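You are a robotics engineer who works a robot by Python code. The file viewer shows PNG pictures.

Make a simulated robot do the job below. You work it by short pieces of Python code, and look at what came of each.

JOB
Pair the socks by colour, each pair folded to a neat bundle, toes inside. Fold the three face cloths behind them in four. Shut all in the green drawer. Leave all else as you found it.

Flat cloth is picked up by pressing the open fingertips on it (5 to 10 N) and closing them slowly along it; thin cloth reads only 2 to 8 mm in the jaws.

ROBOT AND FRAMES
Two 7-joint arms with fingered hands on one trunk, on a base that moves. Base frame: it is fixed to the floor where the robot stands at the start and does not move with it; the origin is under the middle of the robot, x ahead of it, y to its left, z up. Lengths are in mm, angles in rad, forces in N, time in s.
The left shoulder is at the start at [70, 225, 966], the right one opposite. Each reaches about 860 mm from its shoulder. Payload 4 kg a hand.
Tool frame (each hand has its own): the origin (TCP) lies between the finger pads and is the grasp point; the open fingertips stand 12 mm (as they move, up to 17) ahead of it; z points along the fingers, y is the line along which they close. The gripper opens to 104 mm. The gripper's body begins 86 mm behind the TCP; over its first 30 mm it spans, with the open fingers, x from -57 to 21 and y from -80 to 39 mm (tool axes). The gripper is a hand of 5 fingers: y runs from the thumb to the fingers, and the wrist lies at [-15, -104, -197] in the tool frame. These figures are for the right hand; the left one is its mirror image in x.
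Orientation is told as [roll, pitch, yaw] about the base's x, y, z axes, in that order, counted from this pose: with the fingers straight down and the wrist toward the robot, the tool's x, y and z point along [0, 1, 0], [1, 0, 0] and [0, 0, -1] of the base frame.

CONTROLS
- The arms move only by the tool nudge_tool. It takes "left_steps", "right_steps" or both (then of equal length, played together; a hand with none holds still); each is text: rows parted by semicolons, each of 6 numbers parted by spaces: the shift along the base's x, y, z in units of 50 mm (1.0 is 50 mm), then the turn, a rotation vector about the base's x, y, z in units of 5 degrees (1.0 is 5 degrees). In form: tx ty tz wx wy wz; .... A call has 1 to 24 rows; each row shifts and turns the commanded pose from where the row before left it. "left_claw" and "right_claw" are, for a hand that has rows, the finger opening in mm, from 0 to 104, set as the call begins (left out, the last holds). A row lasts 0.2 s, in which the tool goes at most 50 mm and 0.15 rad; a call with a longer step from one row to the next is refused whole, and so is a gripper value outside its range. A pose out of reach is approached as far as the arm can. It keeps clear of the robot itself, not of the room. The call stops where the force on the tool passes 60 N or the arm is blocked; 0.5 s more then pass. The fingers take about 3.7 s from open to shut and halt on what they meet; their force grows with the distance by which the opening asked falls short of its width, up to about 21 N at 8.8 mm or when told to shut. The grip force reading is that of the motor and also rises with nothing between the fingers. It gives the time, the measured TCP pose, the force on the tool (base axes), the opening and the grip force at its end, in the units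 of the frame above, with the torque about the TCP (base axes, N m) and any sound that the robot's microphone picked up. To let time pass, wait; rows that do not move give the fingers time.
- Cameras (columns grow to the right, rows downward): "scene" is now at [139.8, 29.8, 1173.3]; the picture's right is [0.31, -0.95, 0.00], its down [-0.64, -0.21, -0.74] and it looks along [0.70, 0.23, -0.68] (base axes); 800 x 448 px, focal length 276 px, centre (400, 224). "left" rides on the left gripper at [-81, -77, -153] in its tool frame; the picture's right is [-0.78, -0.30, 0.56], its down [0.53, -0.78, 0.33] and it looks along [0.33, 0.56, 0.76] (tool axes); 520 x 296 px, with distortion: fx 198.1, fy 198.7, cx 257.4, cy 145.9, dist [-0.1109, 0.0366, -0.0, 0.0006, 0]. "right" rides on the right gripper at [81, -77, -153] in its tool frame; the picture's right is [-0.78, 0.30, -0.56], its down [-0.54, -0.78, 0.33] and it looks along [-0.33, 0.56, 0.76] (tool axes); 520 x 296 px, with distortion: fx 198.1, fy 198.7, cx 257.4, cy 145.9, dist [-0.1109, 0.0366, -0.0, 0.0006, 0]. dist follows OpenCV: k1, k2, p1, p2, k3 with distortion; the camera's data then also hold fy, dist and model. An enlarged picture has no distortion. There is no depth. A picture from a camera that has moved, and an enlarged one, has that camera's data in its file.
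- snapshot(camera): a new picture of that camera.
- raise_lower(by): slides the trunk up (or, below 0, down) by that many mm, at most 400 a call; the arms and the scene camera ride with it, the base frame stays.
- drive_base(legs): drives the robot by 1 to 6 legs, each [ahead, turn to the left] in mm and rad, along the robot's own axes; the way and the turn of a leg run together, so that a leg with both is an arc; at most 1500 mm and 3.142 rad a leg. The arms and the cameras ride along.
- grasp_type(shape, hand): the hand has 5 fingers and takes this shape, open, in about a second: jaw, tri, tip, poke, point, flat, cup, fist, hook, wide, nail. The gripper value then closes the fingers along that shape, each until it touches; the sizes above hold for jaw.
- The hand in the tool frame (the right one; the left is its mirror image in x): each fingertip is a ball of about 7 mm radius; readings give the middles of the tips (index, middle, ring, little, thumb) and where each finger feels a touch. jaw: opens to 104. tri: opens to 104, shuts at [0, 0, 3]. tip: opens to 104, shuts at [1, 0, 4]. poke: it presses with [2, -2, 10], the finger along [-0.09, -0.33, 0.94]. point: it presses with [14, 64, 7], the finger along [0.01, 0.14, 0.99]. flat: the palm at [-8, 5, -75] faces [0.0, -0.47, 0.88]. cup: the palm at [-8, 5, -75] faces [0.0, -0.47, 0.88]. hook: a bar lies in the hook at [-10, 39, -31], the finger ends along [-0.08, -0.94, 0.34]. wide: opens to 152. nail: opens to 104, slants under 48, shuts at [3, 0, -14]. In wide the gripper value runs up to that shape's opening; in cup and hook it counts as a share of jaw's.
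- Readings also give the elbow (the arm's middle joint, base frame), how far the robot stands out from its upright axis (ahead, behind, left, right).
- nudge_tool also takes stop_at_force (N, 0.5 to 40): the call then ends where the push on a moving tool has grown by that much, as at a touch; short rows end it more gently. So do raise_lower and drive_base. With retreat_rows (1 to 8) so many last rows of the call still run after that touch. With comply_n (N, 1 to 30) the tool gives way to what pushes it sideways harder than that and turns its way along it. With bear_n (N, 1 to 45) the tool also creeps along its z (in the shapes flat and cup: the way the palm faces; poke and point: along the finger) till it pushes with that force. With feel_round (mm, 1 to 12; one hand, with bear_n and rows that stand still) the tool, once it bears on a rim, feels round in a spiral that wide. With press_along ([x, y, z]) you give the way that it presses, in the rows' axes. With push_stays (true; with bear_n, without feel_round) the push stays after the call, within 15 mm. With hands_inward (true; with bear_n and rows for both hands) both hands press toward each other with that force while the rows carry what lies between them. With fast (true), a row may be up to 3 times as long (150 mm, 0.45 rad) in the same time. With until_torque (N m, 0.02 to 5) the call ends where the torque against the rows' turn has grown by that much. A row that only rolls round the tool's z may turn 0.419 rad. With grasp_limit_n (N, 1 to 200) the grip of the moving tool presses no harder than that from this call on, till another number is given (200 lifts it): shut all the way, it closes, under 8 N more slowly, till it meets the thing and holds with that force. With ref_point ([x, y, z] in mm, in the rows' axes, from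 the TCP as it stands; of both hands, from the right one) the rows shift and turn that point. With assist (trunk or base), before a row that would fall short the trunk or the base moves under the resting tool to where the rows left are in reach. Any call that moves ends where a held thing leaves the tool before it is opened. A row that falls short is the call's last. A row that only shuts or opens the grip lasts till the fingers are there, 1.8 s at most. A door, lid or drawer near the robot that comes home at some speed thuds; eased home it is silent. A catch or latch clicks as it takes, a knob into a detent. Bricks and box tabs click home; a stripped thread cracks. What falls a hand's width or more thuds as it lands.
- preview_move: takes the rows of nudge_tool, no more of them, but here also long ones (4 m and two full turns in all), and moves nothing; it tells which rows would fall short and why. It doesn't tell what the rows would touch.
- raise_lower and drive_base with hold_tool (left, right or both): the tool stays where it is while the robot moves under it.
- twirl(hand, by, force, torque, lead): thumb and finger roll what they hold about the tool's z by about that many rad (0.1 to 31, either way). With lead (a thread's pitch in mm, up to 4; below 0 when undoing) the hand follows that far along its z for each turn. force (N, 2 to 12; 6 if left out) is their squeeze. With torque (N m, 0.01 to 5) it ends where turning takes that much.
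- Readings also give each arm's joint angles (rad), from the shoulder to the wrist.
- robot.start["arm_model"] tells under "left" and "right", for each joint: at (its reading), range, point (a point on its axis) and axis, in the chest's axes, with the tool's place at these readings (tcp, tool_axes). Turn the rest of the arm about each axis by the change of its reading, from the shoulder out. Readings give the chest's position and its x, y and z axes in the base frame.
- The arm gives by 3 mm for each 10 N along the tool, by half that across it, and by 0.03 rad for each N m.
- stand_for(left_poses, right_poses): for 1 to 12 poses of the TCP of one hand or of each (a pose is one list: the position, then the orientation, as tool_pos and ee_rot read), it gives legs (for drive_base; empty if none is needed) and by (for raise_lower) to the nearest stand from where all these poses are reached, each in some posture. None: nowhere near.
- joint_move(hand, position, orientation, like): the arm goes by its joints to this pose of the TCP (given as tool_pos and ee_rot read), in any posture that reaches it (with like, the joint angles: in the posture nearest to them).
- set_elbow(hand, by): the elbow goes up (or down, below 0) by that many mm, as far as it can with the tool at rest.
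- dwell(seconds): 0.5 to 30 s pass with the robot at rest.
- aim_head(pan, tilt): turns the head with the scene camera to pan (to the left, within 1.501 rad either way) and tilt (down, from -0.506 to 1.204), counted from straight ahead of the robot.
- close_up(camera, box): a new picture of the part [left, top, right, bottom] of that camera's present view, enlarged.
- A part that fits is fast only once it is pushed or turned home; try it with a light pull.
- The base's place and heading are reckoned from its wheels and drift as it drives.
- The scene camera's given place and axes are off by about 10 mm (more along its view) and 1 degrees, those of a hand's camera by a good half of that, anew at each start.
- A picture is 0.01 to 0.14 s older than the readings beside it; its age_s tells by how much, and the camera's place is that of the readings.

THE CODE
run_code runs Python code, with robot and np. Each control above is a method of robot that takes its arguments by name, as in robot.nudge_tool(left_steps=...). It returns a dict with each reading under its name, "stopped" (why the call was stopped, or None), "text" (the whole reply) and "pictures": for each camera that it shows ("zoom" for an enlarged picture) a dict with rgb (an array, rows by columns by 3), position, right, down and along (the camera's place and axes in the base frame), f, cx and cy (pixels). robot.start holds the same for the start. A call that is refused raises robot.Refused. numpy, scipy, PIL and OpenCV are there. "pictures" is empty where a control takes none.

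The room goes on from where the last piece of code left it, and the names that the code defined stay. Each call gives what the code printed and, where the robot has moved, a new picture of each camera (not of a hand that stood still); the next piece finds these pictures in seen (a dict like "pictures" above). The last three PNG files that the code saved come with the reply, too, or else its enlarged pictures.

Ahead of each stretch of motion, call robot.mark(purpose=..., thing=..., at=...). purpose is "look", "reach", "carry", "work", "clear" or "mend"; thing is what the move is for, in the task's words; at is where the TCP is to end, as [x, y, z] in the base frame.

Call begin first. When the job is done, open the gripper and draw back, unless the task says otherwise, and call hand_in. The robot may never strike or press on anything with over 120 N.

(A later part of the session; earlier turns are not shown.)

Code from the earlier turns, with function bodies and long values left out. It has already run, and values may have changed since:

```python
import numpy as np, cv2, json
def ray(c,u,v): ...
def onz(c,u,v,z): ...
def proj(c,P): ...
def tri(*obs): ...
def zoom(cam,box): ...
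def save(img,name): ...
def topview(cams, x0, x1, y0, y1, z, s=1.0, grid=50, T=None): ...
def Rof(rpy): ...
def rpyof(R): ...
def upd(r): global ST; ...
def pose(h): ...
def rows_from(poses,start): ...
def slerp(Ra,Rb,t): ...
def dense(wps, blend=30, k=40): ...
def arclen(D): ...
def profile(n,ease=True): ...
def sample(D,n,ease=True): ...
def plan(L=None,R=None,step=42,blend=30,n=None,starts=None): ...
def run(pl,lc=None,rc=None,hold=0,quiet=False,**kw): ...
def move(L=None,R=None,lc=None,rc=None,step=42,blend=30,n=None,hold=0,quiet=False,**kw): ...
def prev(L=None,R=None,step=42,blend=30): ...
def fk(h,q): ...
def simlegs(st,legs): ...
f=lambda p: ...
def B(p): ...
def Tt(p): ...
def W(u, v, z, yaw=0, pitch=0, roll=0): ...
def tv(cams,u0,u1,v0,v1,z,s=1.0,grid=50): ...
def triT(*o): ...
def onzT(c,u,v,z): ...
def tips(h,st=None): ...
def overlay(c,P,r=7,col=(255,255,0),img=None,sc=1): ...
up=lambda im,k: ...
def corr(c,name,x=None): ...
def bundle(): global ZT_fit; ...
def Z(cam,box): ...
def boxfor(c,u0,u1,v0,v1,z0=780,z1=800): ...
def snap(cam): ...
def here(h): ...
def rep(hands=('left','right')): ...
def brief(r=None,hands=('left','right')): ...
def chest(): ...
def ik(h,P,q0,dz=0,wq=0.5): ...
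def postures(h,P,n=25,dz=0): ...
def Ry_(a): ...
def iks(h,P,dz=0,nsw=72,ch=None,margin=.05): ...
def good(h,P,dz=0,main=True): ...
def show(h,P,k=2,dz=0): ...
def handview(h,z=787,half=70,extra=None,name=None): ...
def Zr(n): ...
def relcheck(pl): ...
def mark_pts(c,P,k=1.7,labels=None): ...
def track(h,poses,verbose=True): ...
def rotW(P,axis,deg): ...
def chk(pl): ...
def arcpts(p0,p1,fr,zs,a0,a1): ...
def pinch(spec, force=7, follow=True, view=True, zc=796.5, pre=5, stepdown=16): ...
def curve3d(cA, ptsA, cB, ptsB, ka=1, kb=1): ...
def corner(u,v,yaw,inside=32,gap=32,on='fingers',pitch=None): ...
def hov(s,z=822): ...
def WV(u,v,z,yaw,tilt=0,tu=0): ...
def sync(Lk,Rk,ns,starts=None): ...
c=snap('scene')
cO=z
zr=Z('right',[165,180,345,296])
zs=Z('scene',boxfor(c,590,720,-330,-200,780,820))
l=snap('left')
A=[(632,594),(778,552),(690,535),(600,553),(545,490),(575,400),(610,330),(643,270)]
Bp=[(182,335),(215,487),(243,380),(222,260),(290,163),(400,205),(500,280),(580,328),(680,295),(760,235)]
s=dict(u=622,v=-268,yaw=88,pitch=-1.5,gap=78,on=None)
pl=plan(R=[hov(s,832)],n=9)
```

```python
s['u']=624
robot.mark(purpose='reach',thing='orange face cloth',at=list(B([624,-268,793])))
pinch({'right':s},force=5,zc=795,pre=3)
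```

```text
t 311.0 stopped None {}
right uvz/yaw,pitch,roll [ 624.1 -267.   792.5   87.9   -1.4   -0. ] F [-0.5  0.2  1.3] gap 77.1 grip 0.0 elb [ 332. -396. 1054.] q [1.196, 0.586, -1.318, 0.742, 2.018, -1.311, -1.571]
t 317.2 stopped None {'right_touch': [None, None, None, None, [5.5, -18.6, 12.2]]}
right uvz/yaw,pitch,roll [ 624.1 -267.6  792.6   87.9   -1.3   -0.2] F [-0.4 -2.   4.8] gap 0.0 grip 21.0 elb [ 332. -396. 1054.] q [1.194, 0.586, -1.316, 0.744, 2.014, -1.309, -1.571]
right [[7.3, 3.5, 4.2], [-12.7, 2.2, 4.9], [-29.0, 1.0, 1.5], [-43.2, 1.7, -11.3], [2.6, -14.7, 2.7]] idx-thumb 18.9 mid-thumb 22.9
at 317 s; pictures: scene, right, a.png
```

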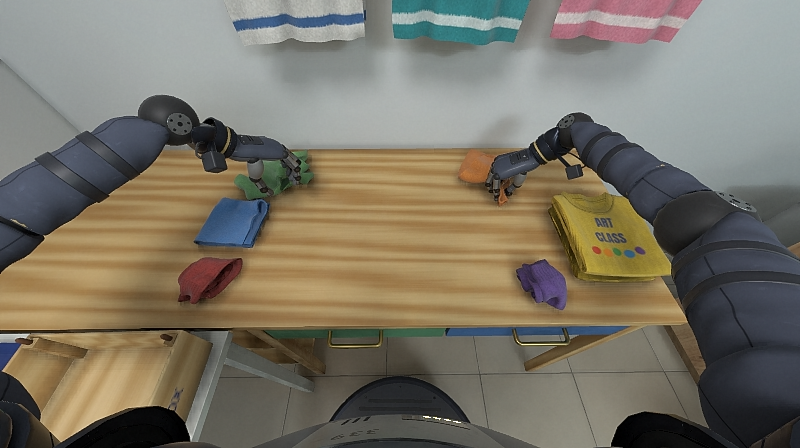

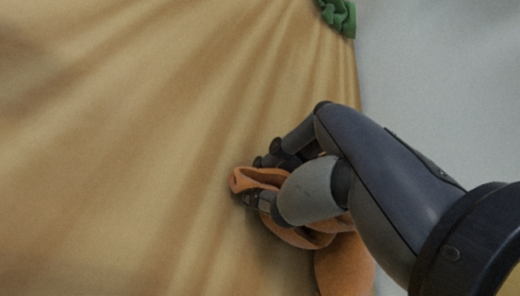

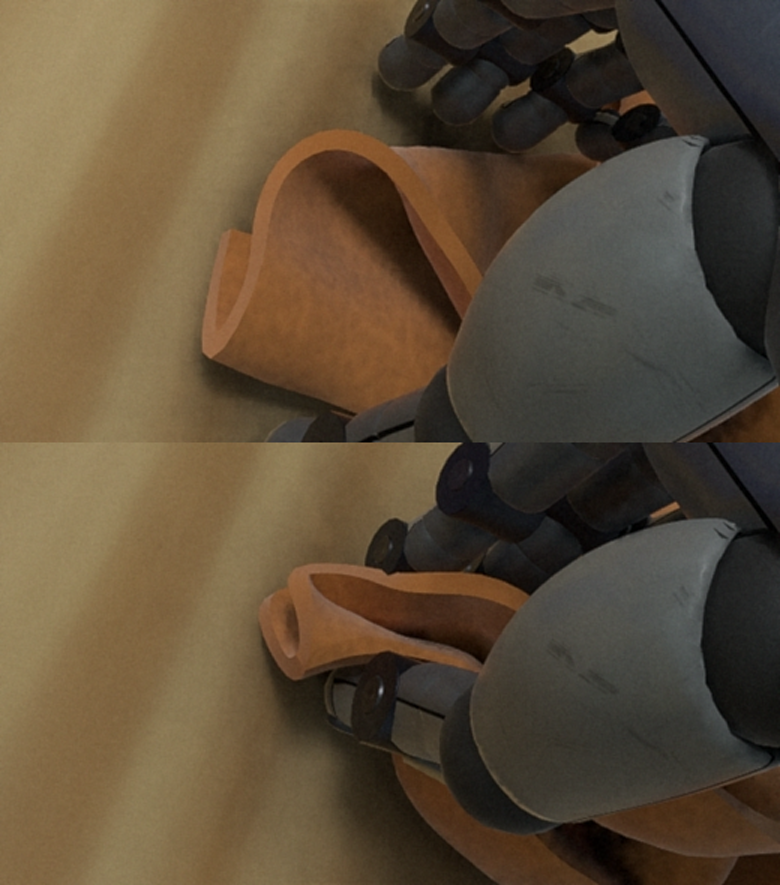

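```python
robot.mark(purpose='carry',thing='orange face cloth',at=list(B([540,-70,1130])))
pl=plan(R=[W(630,-250,920,85,0),W(600,-170,1070,80,0),W(540,-70,1130,75,0)],step=38,blend=60)
if chk(pl):
    run(pl,hold=2)
    c=snap('scene');z=Z('scene',boxfor(c,420,700,-260,120,780,1150));save(up(z['rgb'],1.4),'a.png');l=snap('left');save(up(l['rgb'],2),'b.png')
```

```text
right 13 max step 36.4 0.024
reach ok
t 320.4 stopped None {}
right uvz/yaw,pitch,roll [ 539.8  -69.7 1127.4   75.3   -0.3    0.4] F [ 0.6 -2.1 -1.2] gap 0.0 grip 20.9 elb [ 344. -398. 1209.] q [1.747, 0.592, -1.304, 1.506, 1.934, -1.332, -0.351]
at 322 s; pictures: scene, right, a.png, b.png
```

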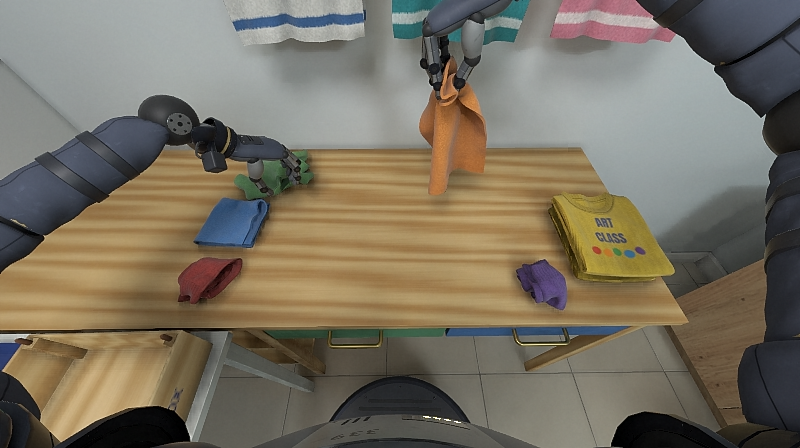

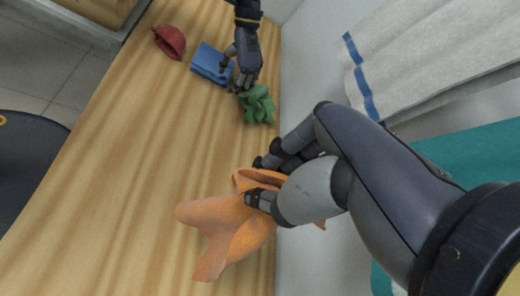

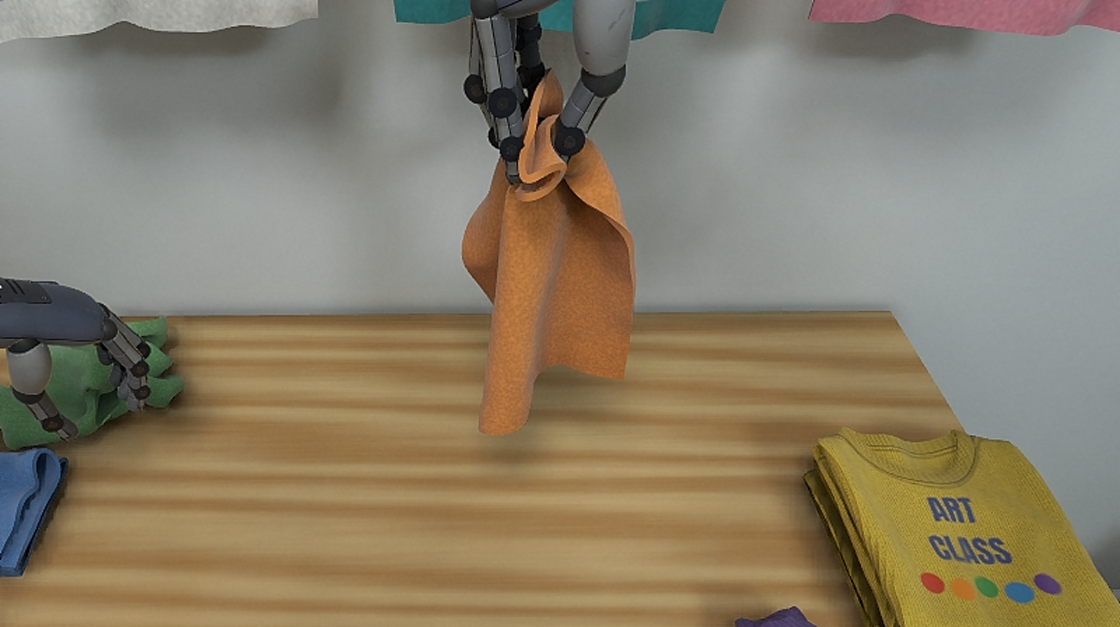

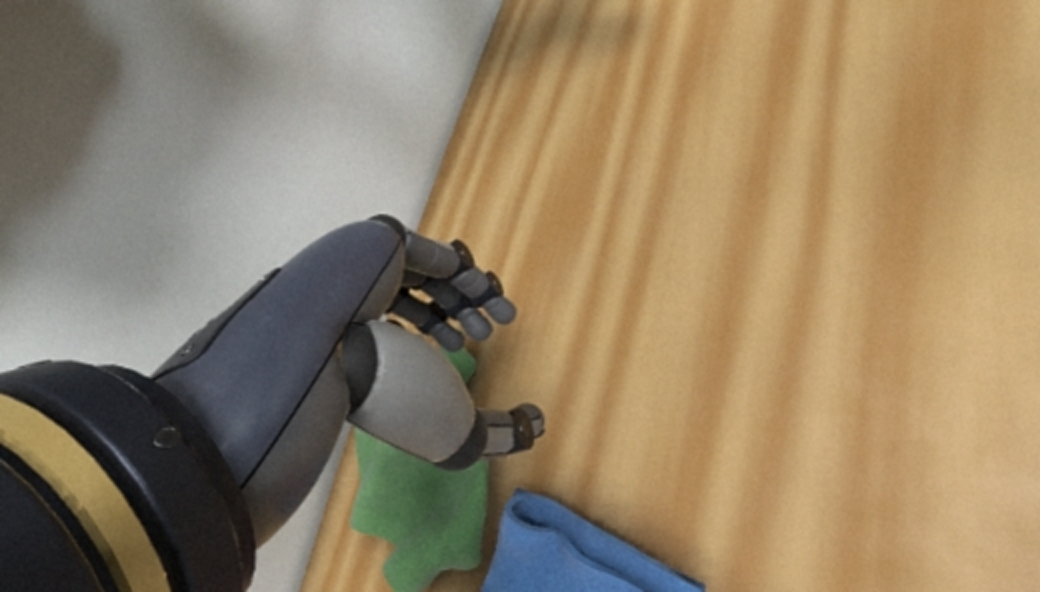

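```python
zr=Z('right',[140,150,370,296]);save(up(zr['rgb'],2.2),'a.png')
zs=Z('scene',[385,50,530,205]);save(up(zs['rgb'],1.8),'b.png');print(zs['rgb'].shape)
```

```text
(448, 800, 3)
at 325 s; pictures: a.png, b.png
```

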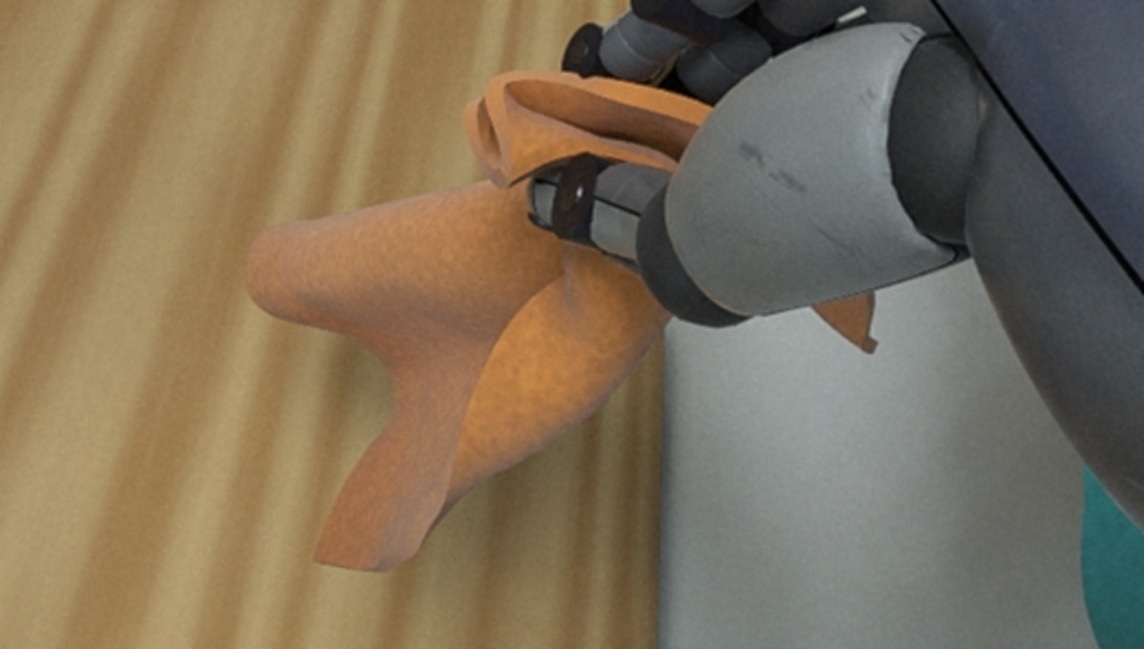

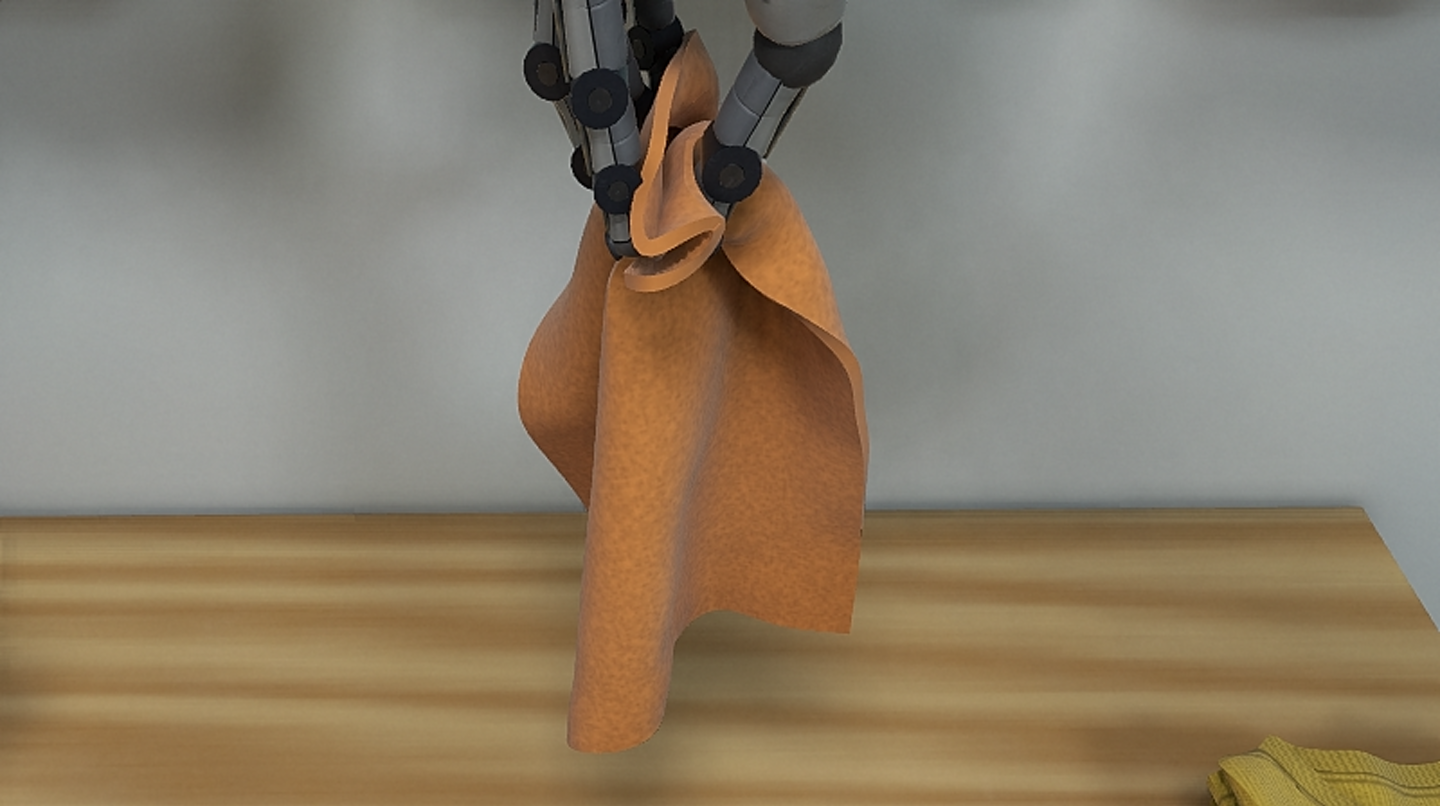

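```python
print(triT((zs,850/1.8,632/1.8),(zr,315/2.2,562/2.2)))
A=[(850,632),(780,620),(720,610),(675,645),(660,730),(615,750),(570,742)]
Bp=[(315,562),(345,480),(392,410),(385,365),(340,335),(280,318),(250,280),(255,240),(285,222)]
P=curve3d(zs,A,zr,Bp,1.8,2.2)
print('edge1');A=[(735,262),(790,305),(855,360),(866,450),(860,540)]
Bp=[(565,275),(520,310),(480,390),(450,490),(415,555),(385,572),(315,562)]
P=curve3d(zs,A,zr,Bp,1.8,2.2)
for zz in (1050,1000,950,900): print(zz,onzT(zr,875/2.2,345/2.2,zz))
```

```text
(array([ 561.4, -179.3,  938.4]), [0.4, 0.4])
[ 561.3 -178.9  938.5] [0.0, 0.0] at 0.03
[ 568.5 -151.3  938.5] [0.0, 0.0] at 1.17
[ 581.5 -129.3  932.1] [0.0, 0.0] at 2.15
[505.4 -94.1 985.4] [0.0, 0.0] at 6.23
[ 630.3 -126.6  805.7] [0.1, 0.1] at 2.38
[519.8 -81.8 913.2] [0.0, 0.0] at 6.57
[530.7 -65.  906.1] [0.1, 0.1] at 8.0
edge1
[ 545.7  -99.1 1107.2] [0.0, 0.0] at 0.22
[ 537.3 -116.8 1098. ] [0.0, 0.0] at 1.67
[ 541.7 -143.1 1076.1] [0.0, 0.0] at 3.0
[ 557.4 -161.5 1029.9] [0.1, 0.1] at 3.9
[ 572.8 -175.6  976.5] [0.0, 0.0] at 4.87
1050 [ 727.1  -93.4 1050. ]
1000 [ 789.9  -86.9 1000. ]
950 [852.8 -80.3 950. ]
900 [915.6 -73.7 900. ]
at 325 s; pictures: none, as the robot has not moved
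```

```python
robot.mark(purpose='carry',thing='orange face cloth',at=list(B([385,85,825])))
pl=plan(R=[W(575,-125,1060,78,0),W(520,-65,1000,78,0),W(450,12,915,75,0),W(385,85,825,68,0)],step=26,blend=35)
if chk(pl):
    run(pl,hold=2)
    c=snap('scene');z=Z('scene',boxfor(c,320,680,-220,220,780,850));save(up(z['rgb'],1.4),'a.png')
```

```text
right 19 max step 25.2 0.023
reach ok
t 329.7 stopped None {}
right uvz/yaw,pitch,roll [385.1  85.4 825.1  67.8   0.1   0. ] F [-0.9 -1.   0.8] gap 0.0 grip 21.2 elb [ 363. -326. 1048.] q [1.234, 0.356, -1.662, 1.988, 0.864, -0.948, 0.578]
at 330 s; pictures: scene, right, a.png
```

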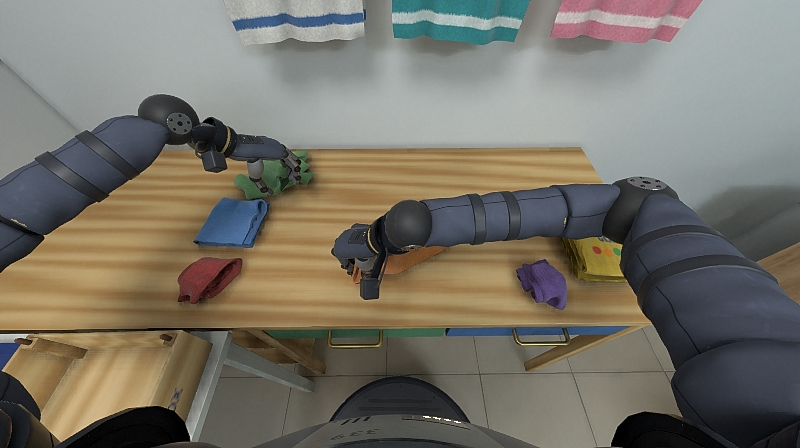

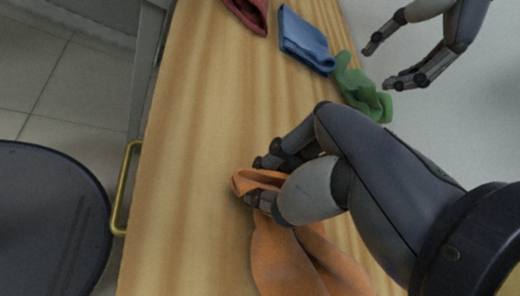

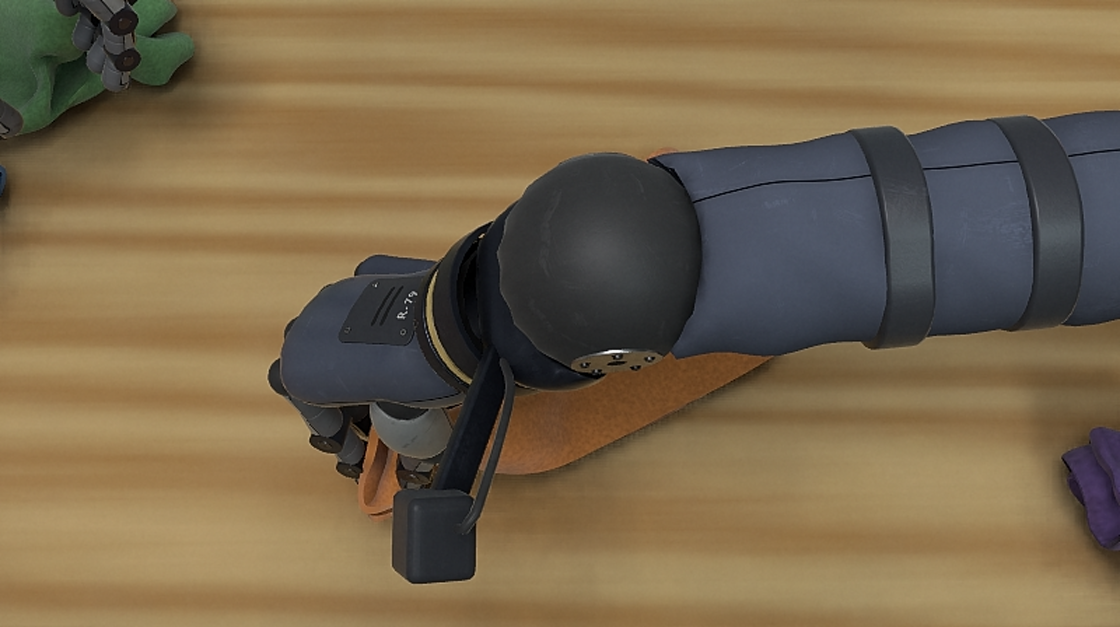

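```python
l=snap('left');save(up(l['rgb'],2),'a.png')
zl=Z('left',[290,0,520,140]);save(up(zl['rgb'],2.2),'b.png')
```

```text
at 330 s; pictures: a.png, b.png
```

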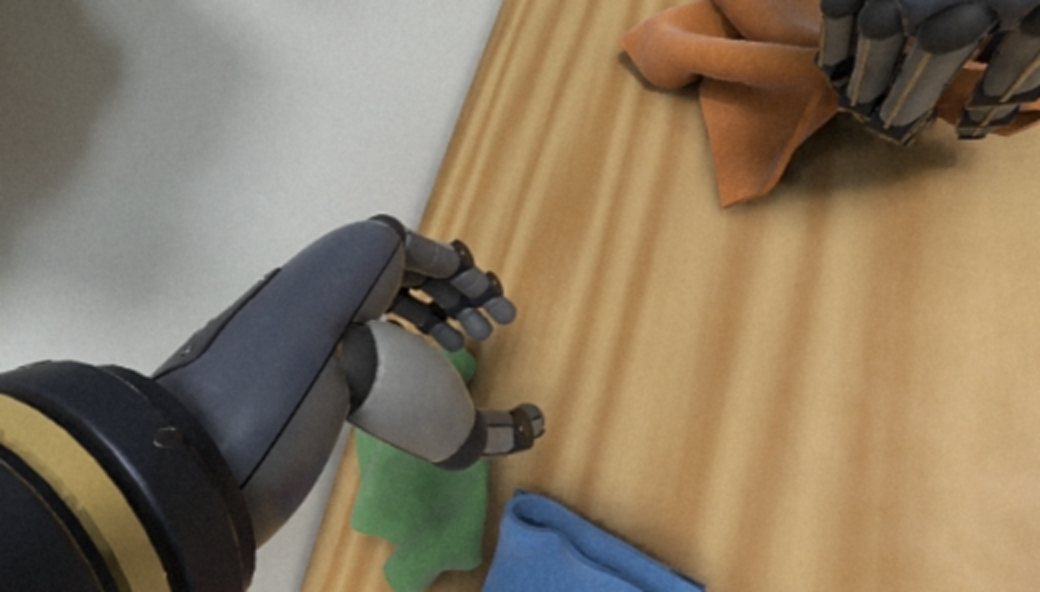

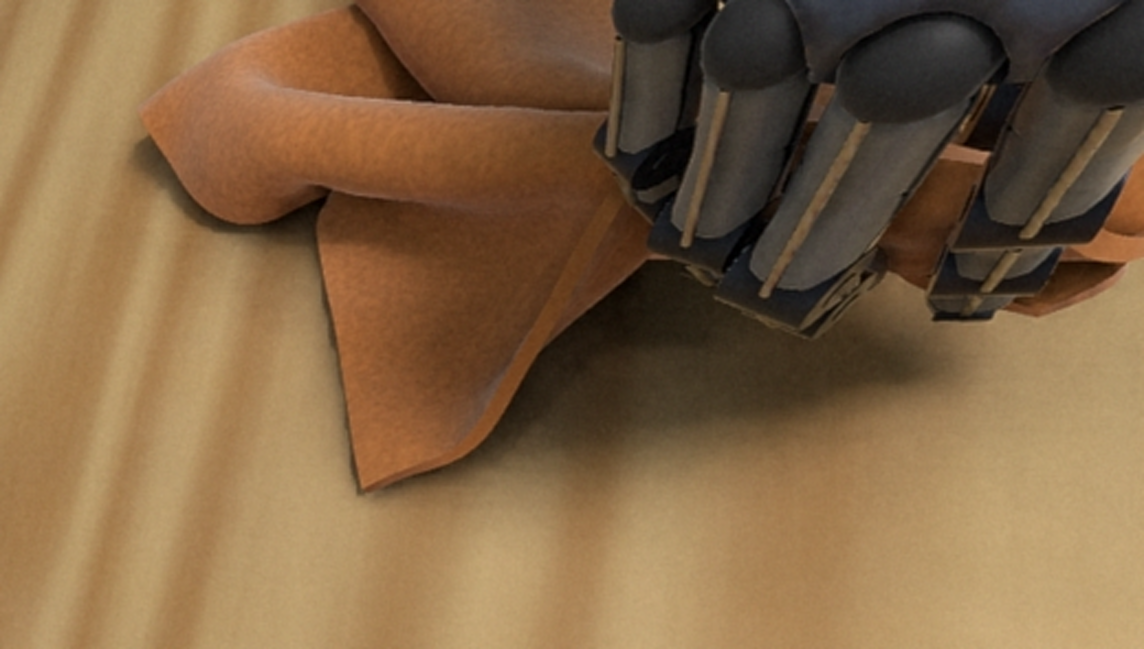

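```python
print(onzT(zl,365/2.2,490/2.2,785),onzT(zl,142/2.2,110/2.2,795))
robot.mark(purpose='clear',thing='orange face cloth',at=list(B([520,-210,900])))
move(R=[W(378,92,818,68,0)],n=6,rc=44,quiet=True)
pl=plan(R=[W(378,92,880,68,0),W(450,-80,925,70,0),W(520,-210,900,70,0)],step=42,blend=40)
if chk(pl):
    run(pl,rc=44)
    c=snap('scene');z=Z('scene',boxfor(c,320,680,-220,220,780,850));save(up(z['rgb'],1.4),'a.png');save(tv([z],320,700,-220,220,787,s=2,grid=50),'b.png')
```

```text
[498.7 113.2 785. ] [610.3 -74.1 795. ]
right 11 max step 40.3 0.007
reach ok
t 334.0 stopped None {}
right uvz/yaw,pitch,roll [ 519.3 -210.5  900.2   70.4   -0.4   -0.2] F [-1.3 -0.   0.5] gap 43.9 grip 0.1 elb [ 248. -499. 1114.] q [1.337, 1.021, -1.438, 1.742, 1.813, -0.974, -0.653]
at 334 s; pictures: scene, right, a.png, b.png
```

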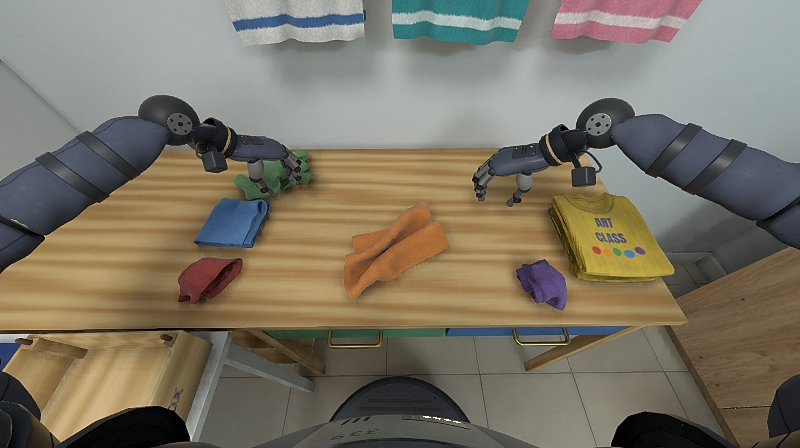

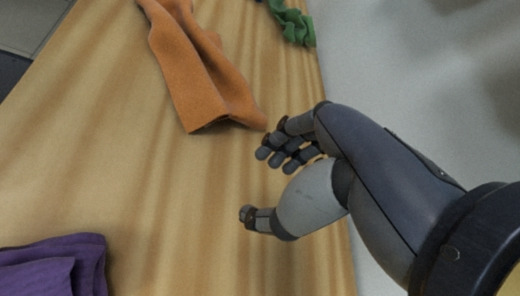

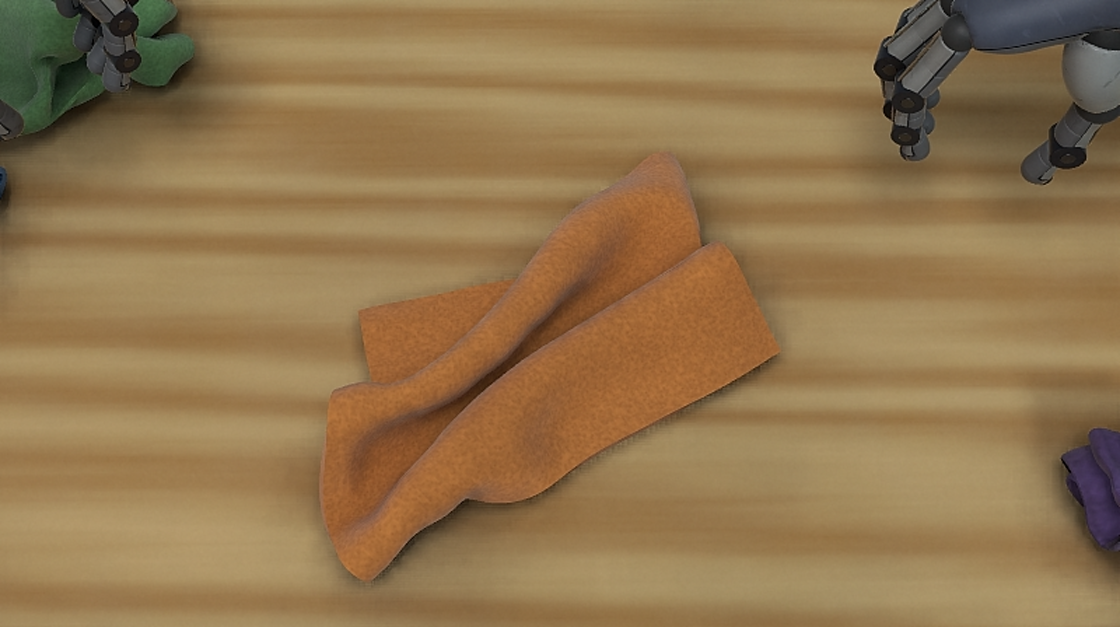

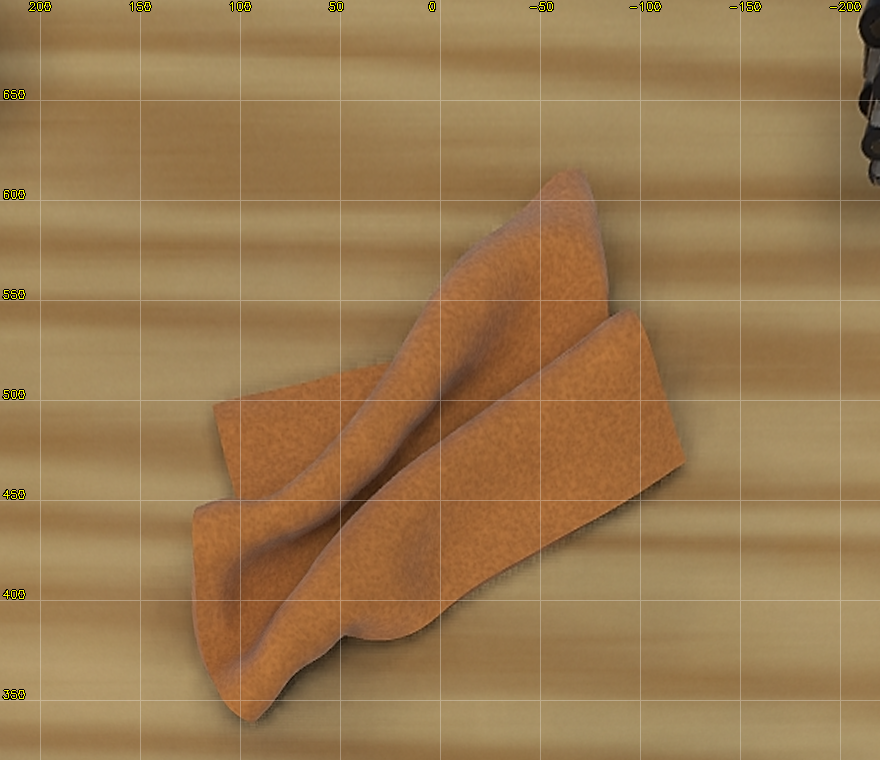

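```python
zr=Z('right',[160,65,290,150]);save(up(zr['rgb'],2.2),'a.png')
zs=Z('scene',boxfor(c,450,630,-140,0,780,810));save(up(zs['rgb'],1.4),'b.png')
zl=Z('left',[290,0,520,140]);save(up(zl['rgb'],2.2),'c.png')
```

```text
at 334 s; pictures: a.png, b.png, c.png
```

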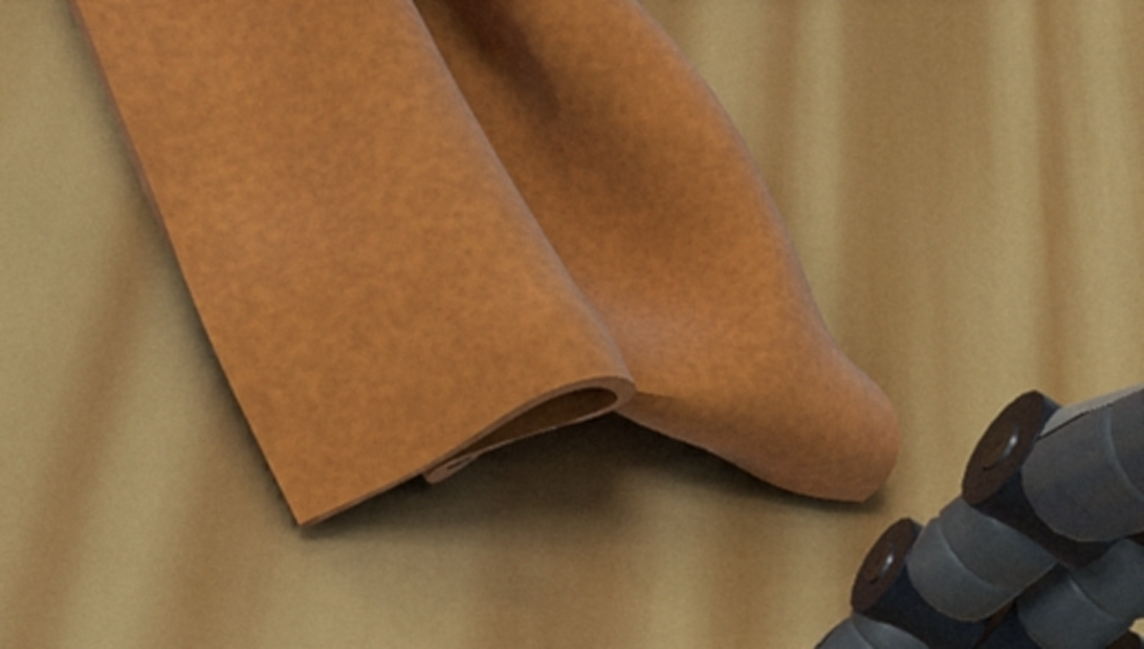

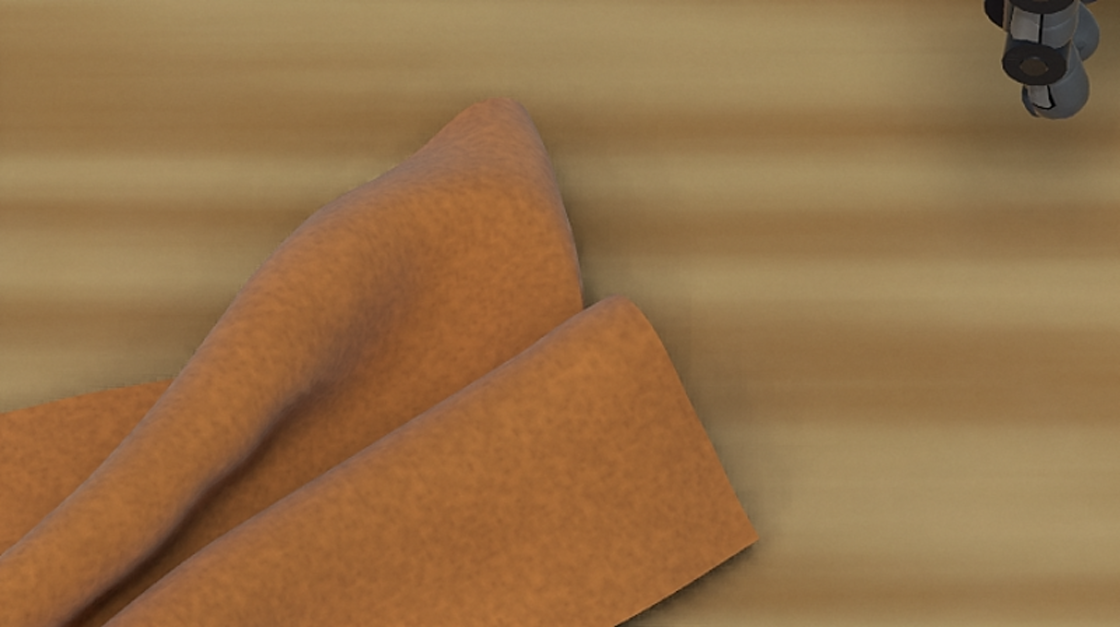

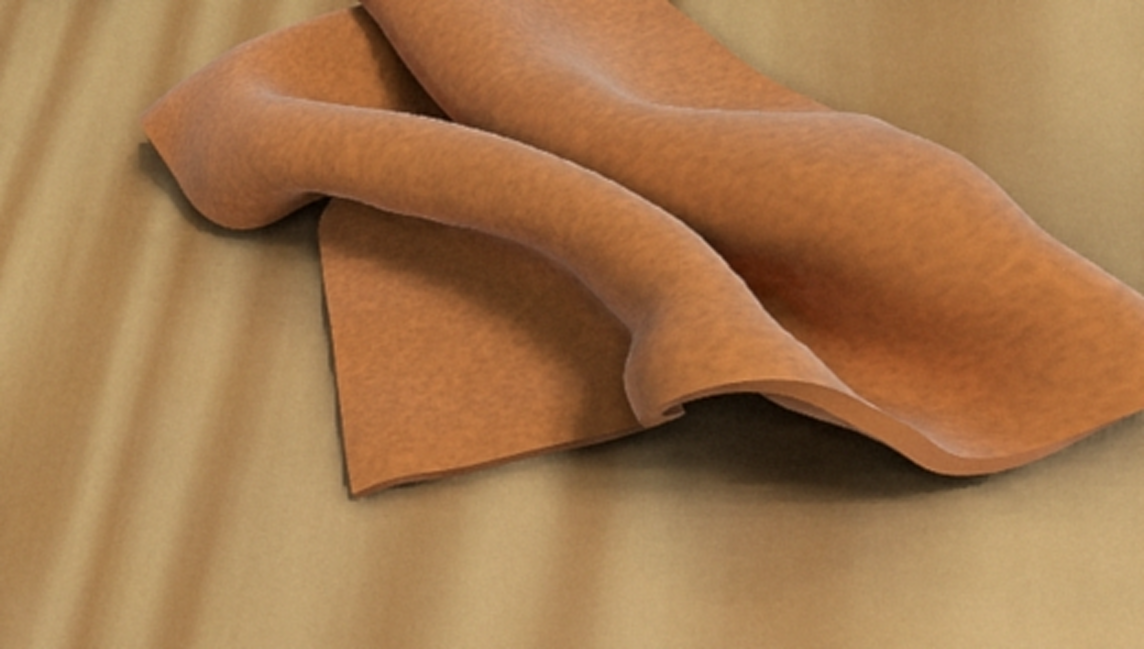

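```python
print('O',triT((zr,865/2.2,499/2.2),(zl,143/2.2,125/2.2)))
print('A',triT((zr,302/2.2,526/2.2),(zs,758/1.4,541/1.4)))
print('right edge');P=curve3d(zr,[(865,499),(820,498),(770,482),(710,452),(650,425)],zs,[(515,100),(540,140),(562,195),(578,260),(583,310)],2.2,1.4)
print('left edge');P=curve3d(zl,[(160,150),(190,198),(240,230),(300,203)],zs,[(490,98),(460,112),(420,150),(370,182),(310,218),(250,280),(170,380)],2.2,1.4)
for p in [(190,198),(240,230),(300,203),(325,205),(352,495),(640,428)]: print(p,onzT(zl,p[0]/2.2,p[1]/2.2,783),onzT(zl,p[0]/2.2,p[1]/2.2,795))
print('pleat');
for p in [(400,212),(520,245),(600,295),(630,340),(628,390)]: print(p,onzT(zl,p[0]/2.2,p[1]/2.2,795),onzT(zl,p[0]/2.2,p[1]/2.2,805))
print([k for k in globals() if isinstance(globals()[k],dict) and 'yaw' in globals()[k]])
for k in ('sl','sr','sL','sR'):
    if k in globals(): print(k,globals()[k])
```

```text
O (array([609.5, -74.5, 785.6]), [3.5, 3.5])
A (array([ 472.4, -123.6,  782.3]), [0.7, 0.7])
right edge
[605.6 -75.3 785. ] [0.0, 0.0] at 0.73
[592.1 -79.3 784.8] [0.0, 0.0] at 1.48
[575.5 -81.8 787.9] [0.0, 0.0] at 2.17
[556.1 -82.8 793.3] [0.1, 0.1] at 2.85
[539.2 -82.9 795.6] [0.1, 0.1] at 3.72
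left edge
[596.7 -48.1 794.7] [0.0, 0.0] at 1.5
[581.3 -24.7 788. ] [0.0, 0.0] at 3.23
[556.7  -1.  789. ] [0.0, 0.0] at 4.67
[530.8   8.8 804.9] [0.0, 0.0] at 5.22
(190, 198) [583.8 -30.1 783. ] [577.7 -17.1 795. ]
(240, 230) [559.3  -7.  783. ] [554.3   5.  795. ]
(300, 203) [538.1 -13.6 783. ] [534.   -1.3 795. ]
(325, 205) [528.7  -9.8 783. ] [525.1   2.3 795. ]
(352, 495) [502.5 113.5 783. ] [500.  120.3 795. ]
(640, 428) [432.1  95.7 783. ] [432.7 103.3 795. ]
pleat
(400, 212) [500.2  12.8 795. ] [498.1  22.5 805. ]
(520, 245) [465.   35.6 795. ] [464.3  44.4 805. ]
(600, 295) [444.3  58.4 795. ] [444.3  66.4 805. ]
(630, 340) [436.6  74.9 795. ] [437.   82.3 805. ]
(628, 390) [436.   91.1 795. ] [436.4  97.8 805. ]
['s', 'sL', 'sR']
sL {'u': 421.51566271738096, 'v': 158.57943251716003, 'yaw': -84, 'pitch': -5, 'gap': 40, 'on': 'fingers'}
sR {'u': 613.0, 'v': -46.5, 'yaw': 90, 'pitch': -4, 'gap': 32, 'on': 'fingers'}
at 334 s; pictures: none, as the robot has not moved
```

```python
sL=dict(u=481,v=91,yaw=-93,pitch=-2.5,gap=43,on='fingers')
sR=dict(u=582,v=-64,yaw=110,pitch=-3,gap=41,on='fingers')
robot.mark(purpose='reach',thing='orange face cloth',at=list(B([582,-64,794])))
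pl=plan(L=[W(490,110,860,-88,-2),hov(sL,828)],R=[W(575,-80,860,105,-2),hov(sR,828)],step=40)
if chk(pl):
    run(pl,lc=43,rc=41)
    a,zl=handview('left',z=785,half=60);b,zr=handview('right',z=785,half=60);save(np.vstack([a,b]),'a.png')
```

```text
left 8 max step 29.7 0.114
right 8 max step 26.0 0.105
reach ok
t 336.0 stopped None {}
left uvz/yaw,pitch,roll [481.   91.  827.8 -92.7  -2.5  -0.2] F [-1.2 -0.1  0.5] gap 41.6 grip 0.2 elb [ 293.  434. 1024.] q [1.004, 0.754, -1.206, 1.714, 1.663, -1.087, -0.845]
right uvz/yaw,pitch,roll [581.8 -63.4 827.8 110.1  -2.7  -0.1] F [-1.1 -0.8  0.2] gap 40.7 grip 0.0 elb [ 370. -322. 1062.] q [1.265, 0.34, -1.407, 0.958, 1.995, -1.323, -1.457]
at 336 s; pictures: scene, right, left, a.png
```

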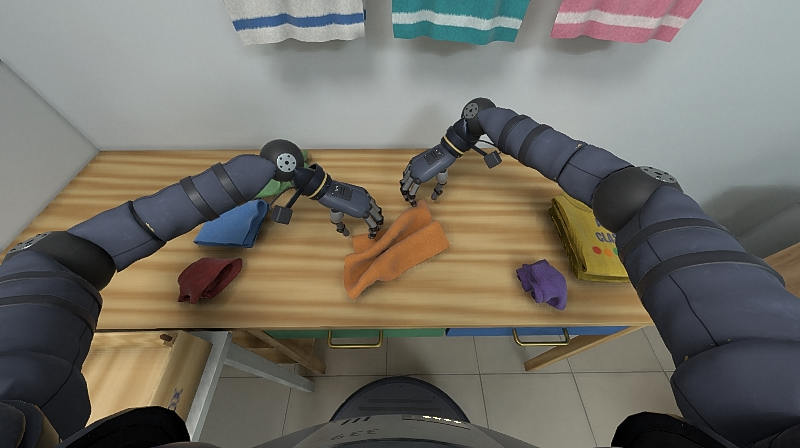

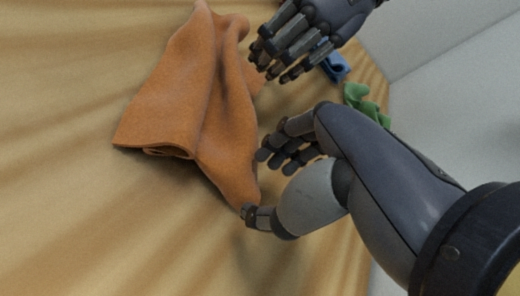

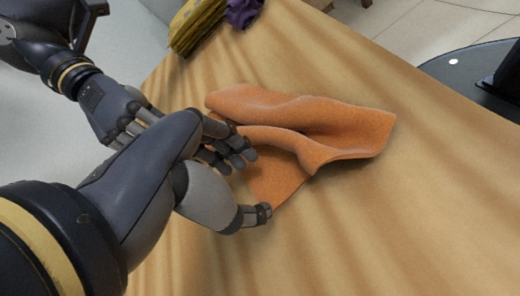

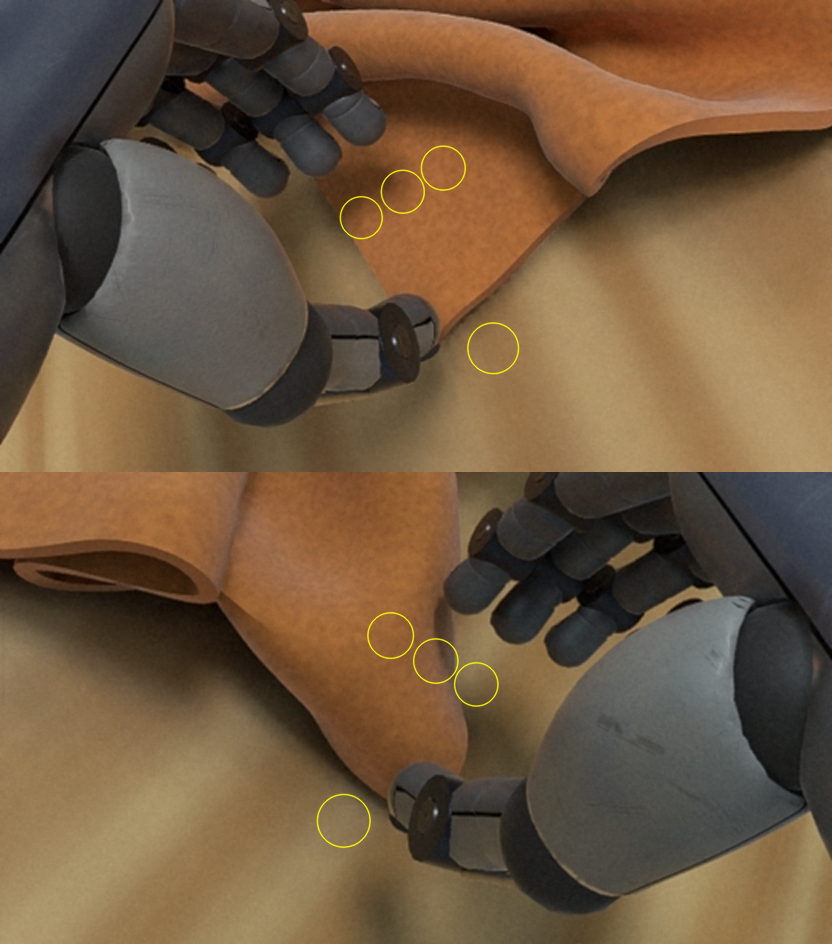

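```python
sL.update(v=89,gap=42);sR.update(u=580,v=-63)
pinch({'left':sL,'right':sR},force=8)
```

```text
t 338.4 stopped None {'left_touch': [None, None, None, None, [-4.0, -32.6, 12.2]], 'right_touch': [None, None, None, None, [4.1, -32.0, 12.7]]}
left uvz/yaw,pitch,roll [480.9  89.  792.9 -93.   -2.4   0.2] F [-0.3 -1.1  7.3] gap 43.3 grip 0.0 elb [ 290.  426. 1009.] q [0.946, 0.728, -1.222, 1.658, 1.634, -1.042, -0.906]
right uvz/yaw,pitch,roll [580.3 -63.1 793.1 109.9  -2.8   0.2] F [-1.  -1.   8.3] gap 42.0 grip 0.0 elb [ 368. -311. 1048.] q [1.222, 0.307, -1.433, 0.88, 2.004, -1.292, -1.524]
t 340.7 stopped None {'right_touch': [None, None, None, None, [0.5, -20.5, 13.5]]}
left uvz/yaw,pitch,roll [479.9  67.5 794.1 -93.1  -2.8   0.3] F [-0.9 -1.1  8.3] gap 0.0 grip 20.9 elb [ 297.  415. 1005.] q [0.951, 0.682, -1.229, 1.655, 1.606, -1.033, -0.864]
right uvz/yaw,pitch,roll [573.3 -44.7 793.9 109.9  -3.   -0.1] F [-1.1 -2.6  9.8] gap 0.0 grip 20.7 elb [ 368. -307. 1045.] q [1.215, 0.295, -1.431, 0.92, 1.986, -1.264, -1.48]
left [[-7.5, 4.4, 4.7], [11.4, 3.1, 4.6], [28.4, -0.9, -0.4], [42.8, 1.8, -11.8], [-1.1, -13.9, 4.1]] idx-thumb 19.4 mid-thumb 21.1
right [[5.5, 2.9, 4.1], [-10.9, 2.3, 2.9], [-27.2, 0.2, 1.7], [-41.2, 1.8, -11.5], [-2.3, -16.3, 3.9]] idx-thumb 20.7 mid-thumb 20.5
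at 341 s; pictures: scene, right, left, a.png
```

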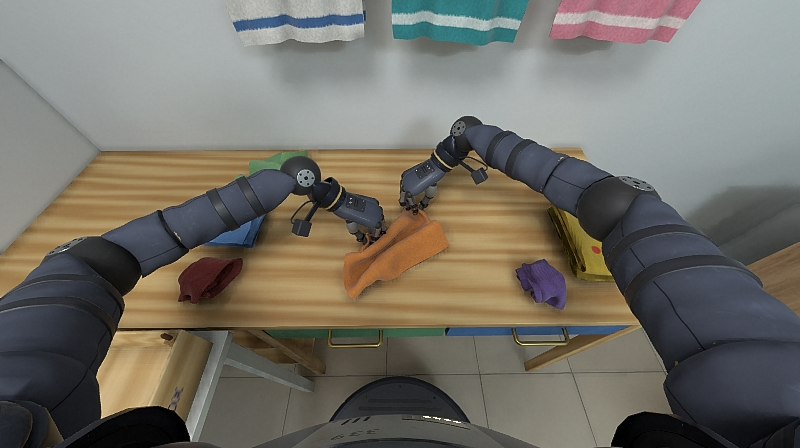

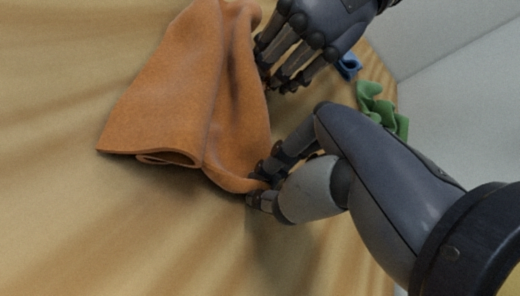

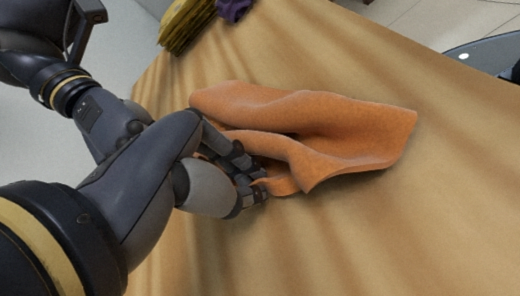

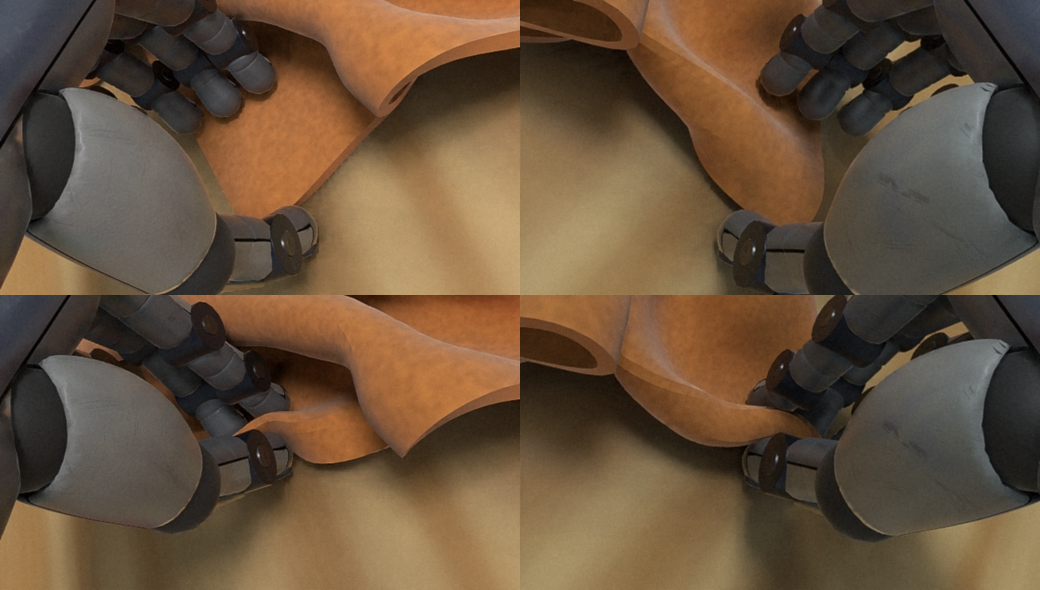

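```python
robot.mark(purpose='carry',thing='orange face cloth',at=list(B([372,-45,1085])))
Lk=[W(485,80,850,-95,0),W(450,112,980,-103,0),W(372,124,1085,-110,0)]
Rk=[W(560,-48,850,108,0),W(480,-44,980,106,0),W(372,-44,1085,106,0)]
pl=sync(Lk,Rk,[3,5,5])
if chk(pl):
    run(pl,hold=3)
    c=snap('scene');z=Z('scene',boxfor(c,330,420,-130,210,790,1120));save(up(z['rgb'],1.4),'a.png')
```

```text
left 13 max step 34.6 0.032
right 13 max step 39.7 0.029
reach ok
t 344.2 stopped None {}
left uvz/yaw,pitch,roll [ 372.5  125.8 1079.9 -109.9    0.    -0.2] F [-1.1 -0.5 -2.3] gap 0.0 grip 21.0 elb [ 300.  463. 1130.] q [1.415, 0.873, -0.956, 2.033, 2.129, -1.553, -0.637]
right uvz/yaw,pitch,roll [ 372.8  -45.3 1080.   106.2   -0.1    0.3] F [-0.4 -0.2 -0.6] gap 0.0 grip 21.0 elb [ 329. -425. 1187.] q [1.676, 0.691, -1.288, 1.997, 2.115, -1.288, -0.518]
at 345 s; pictures: scene, right, left, a.png
```

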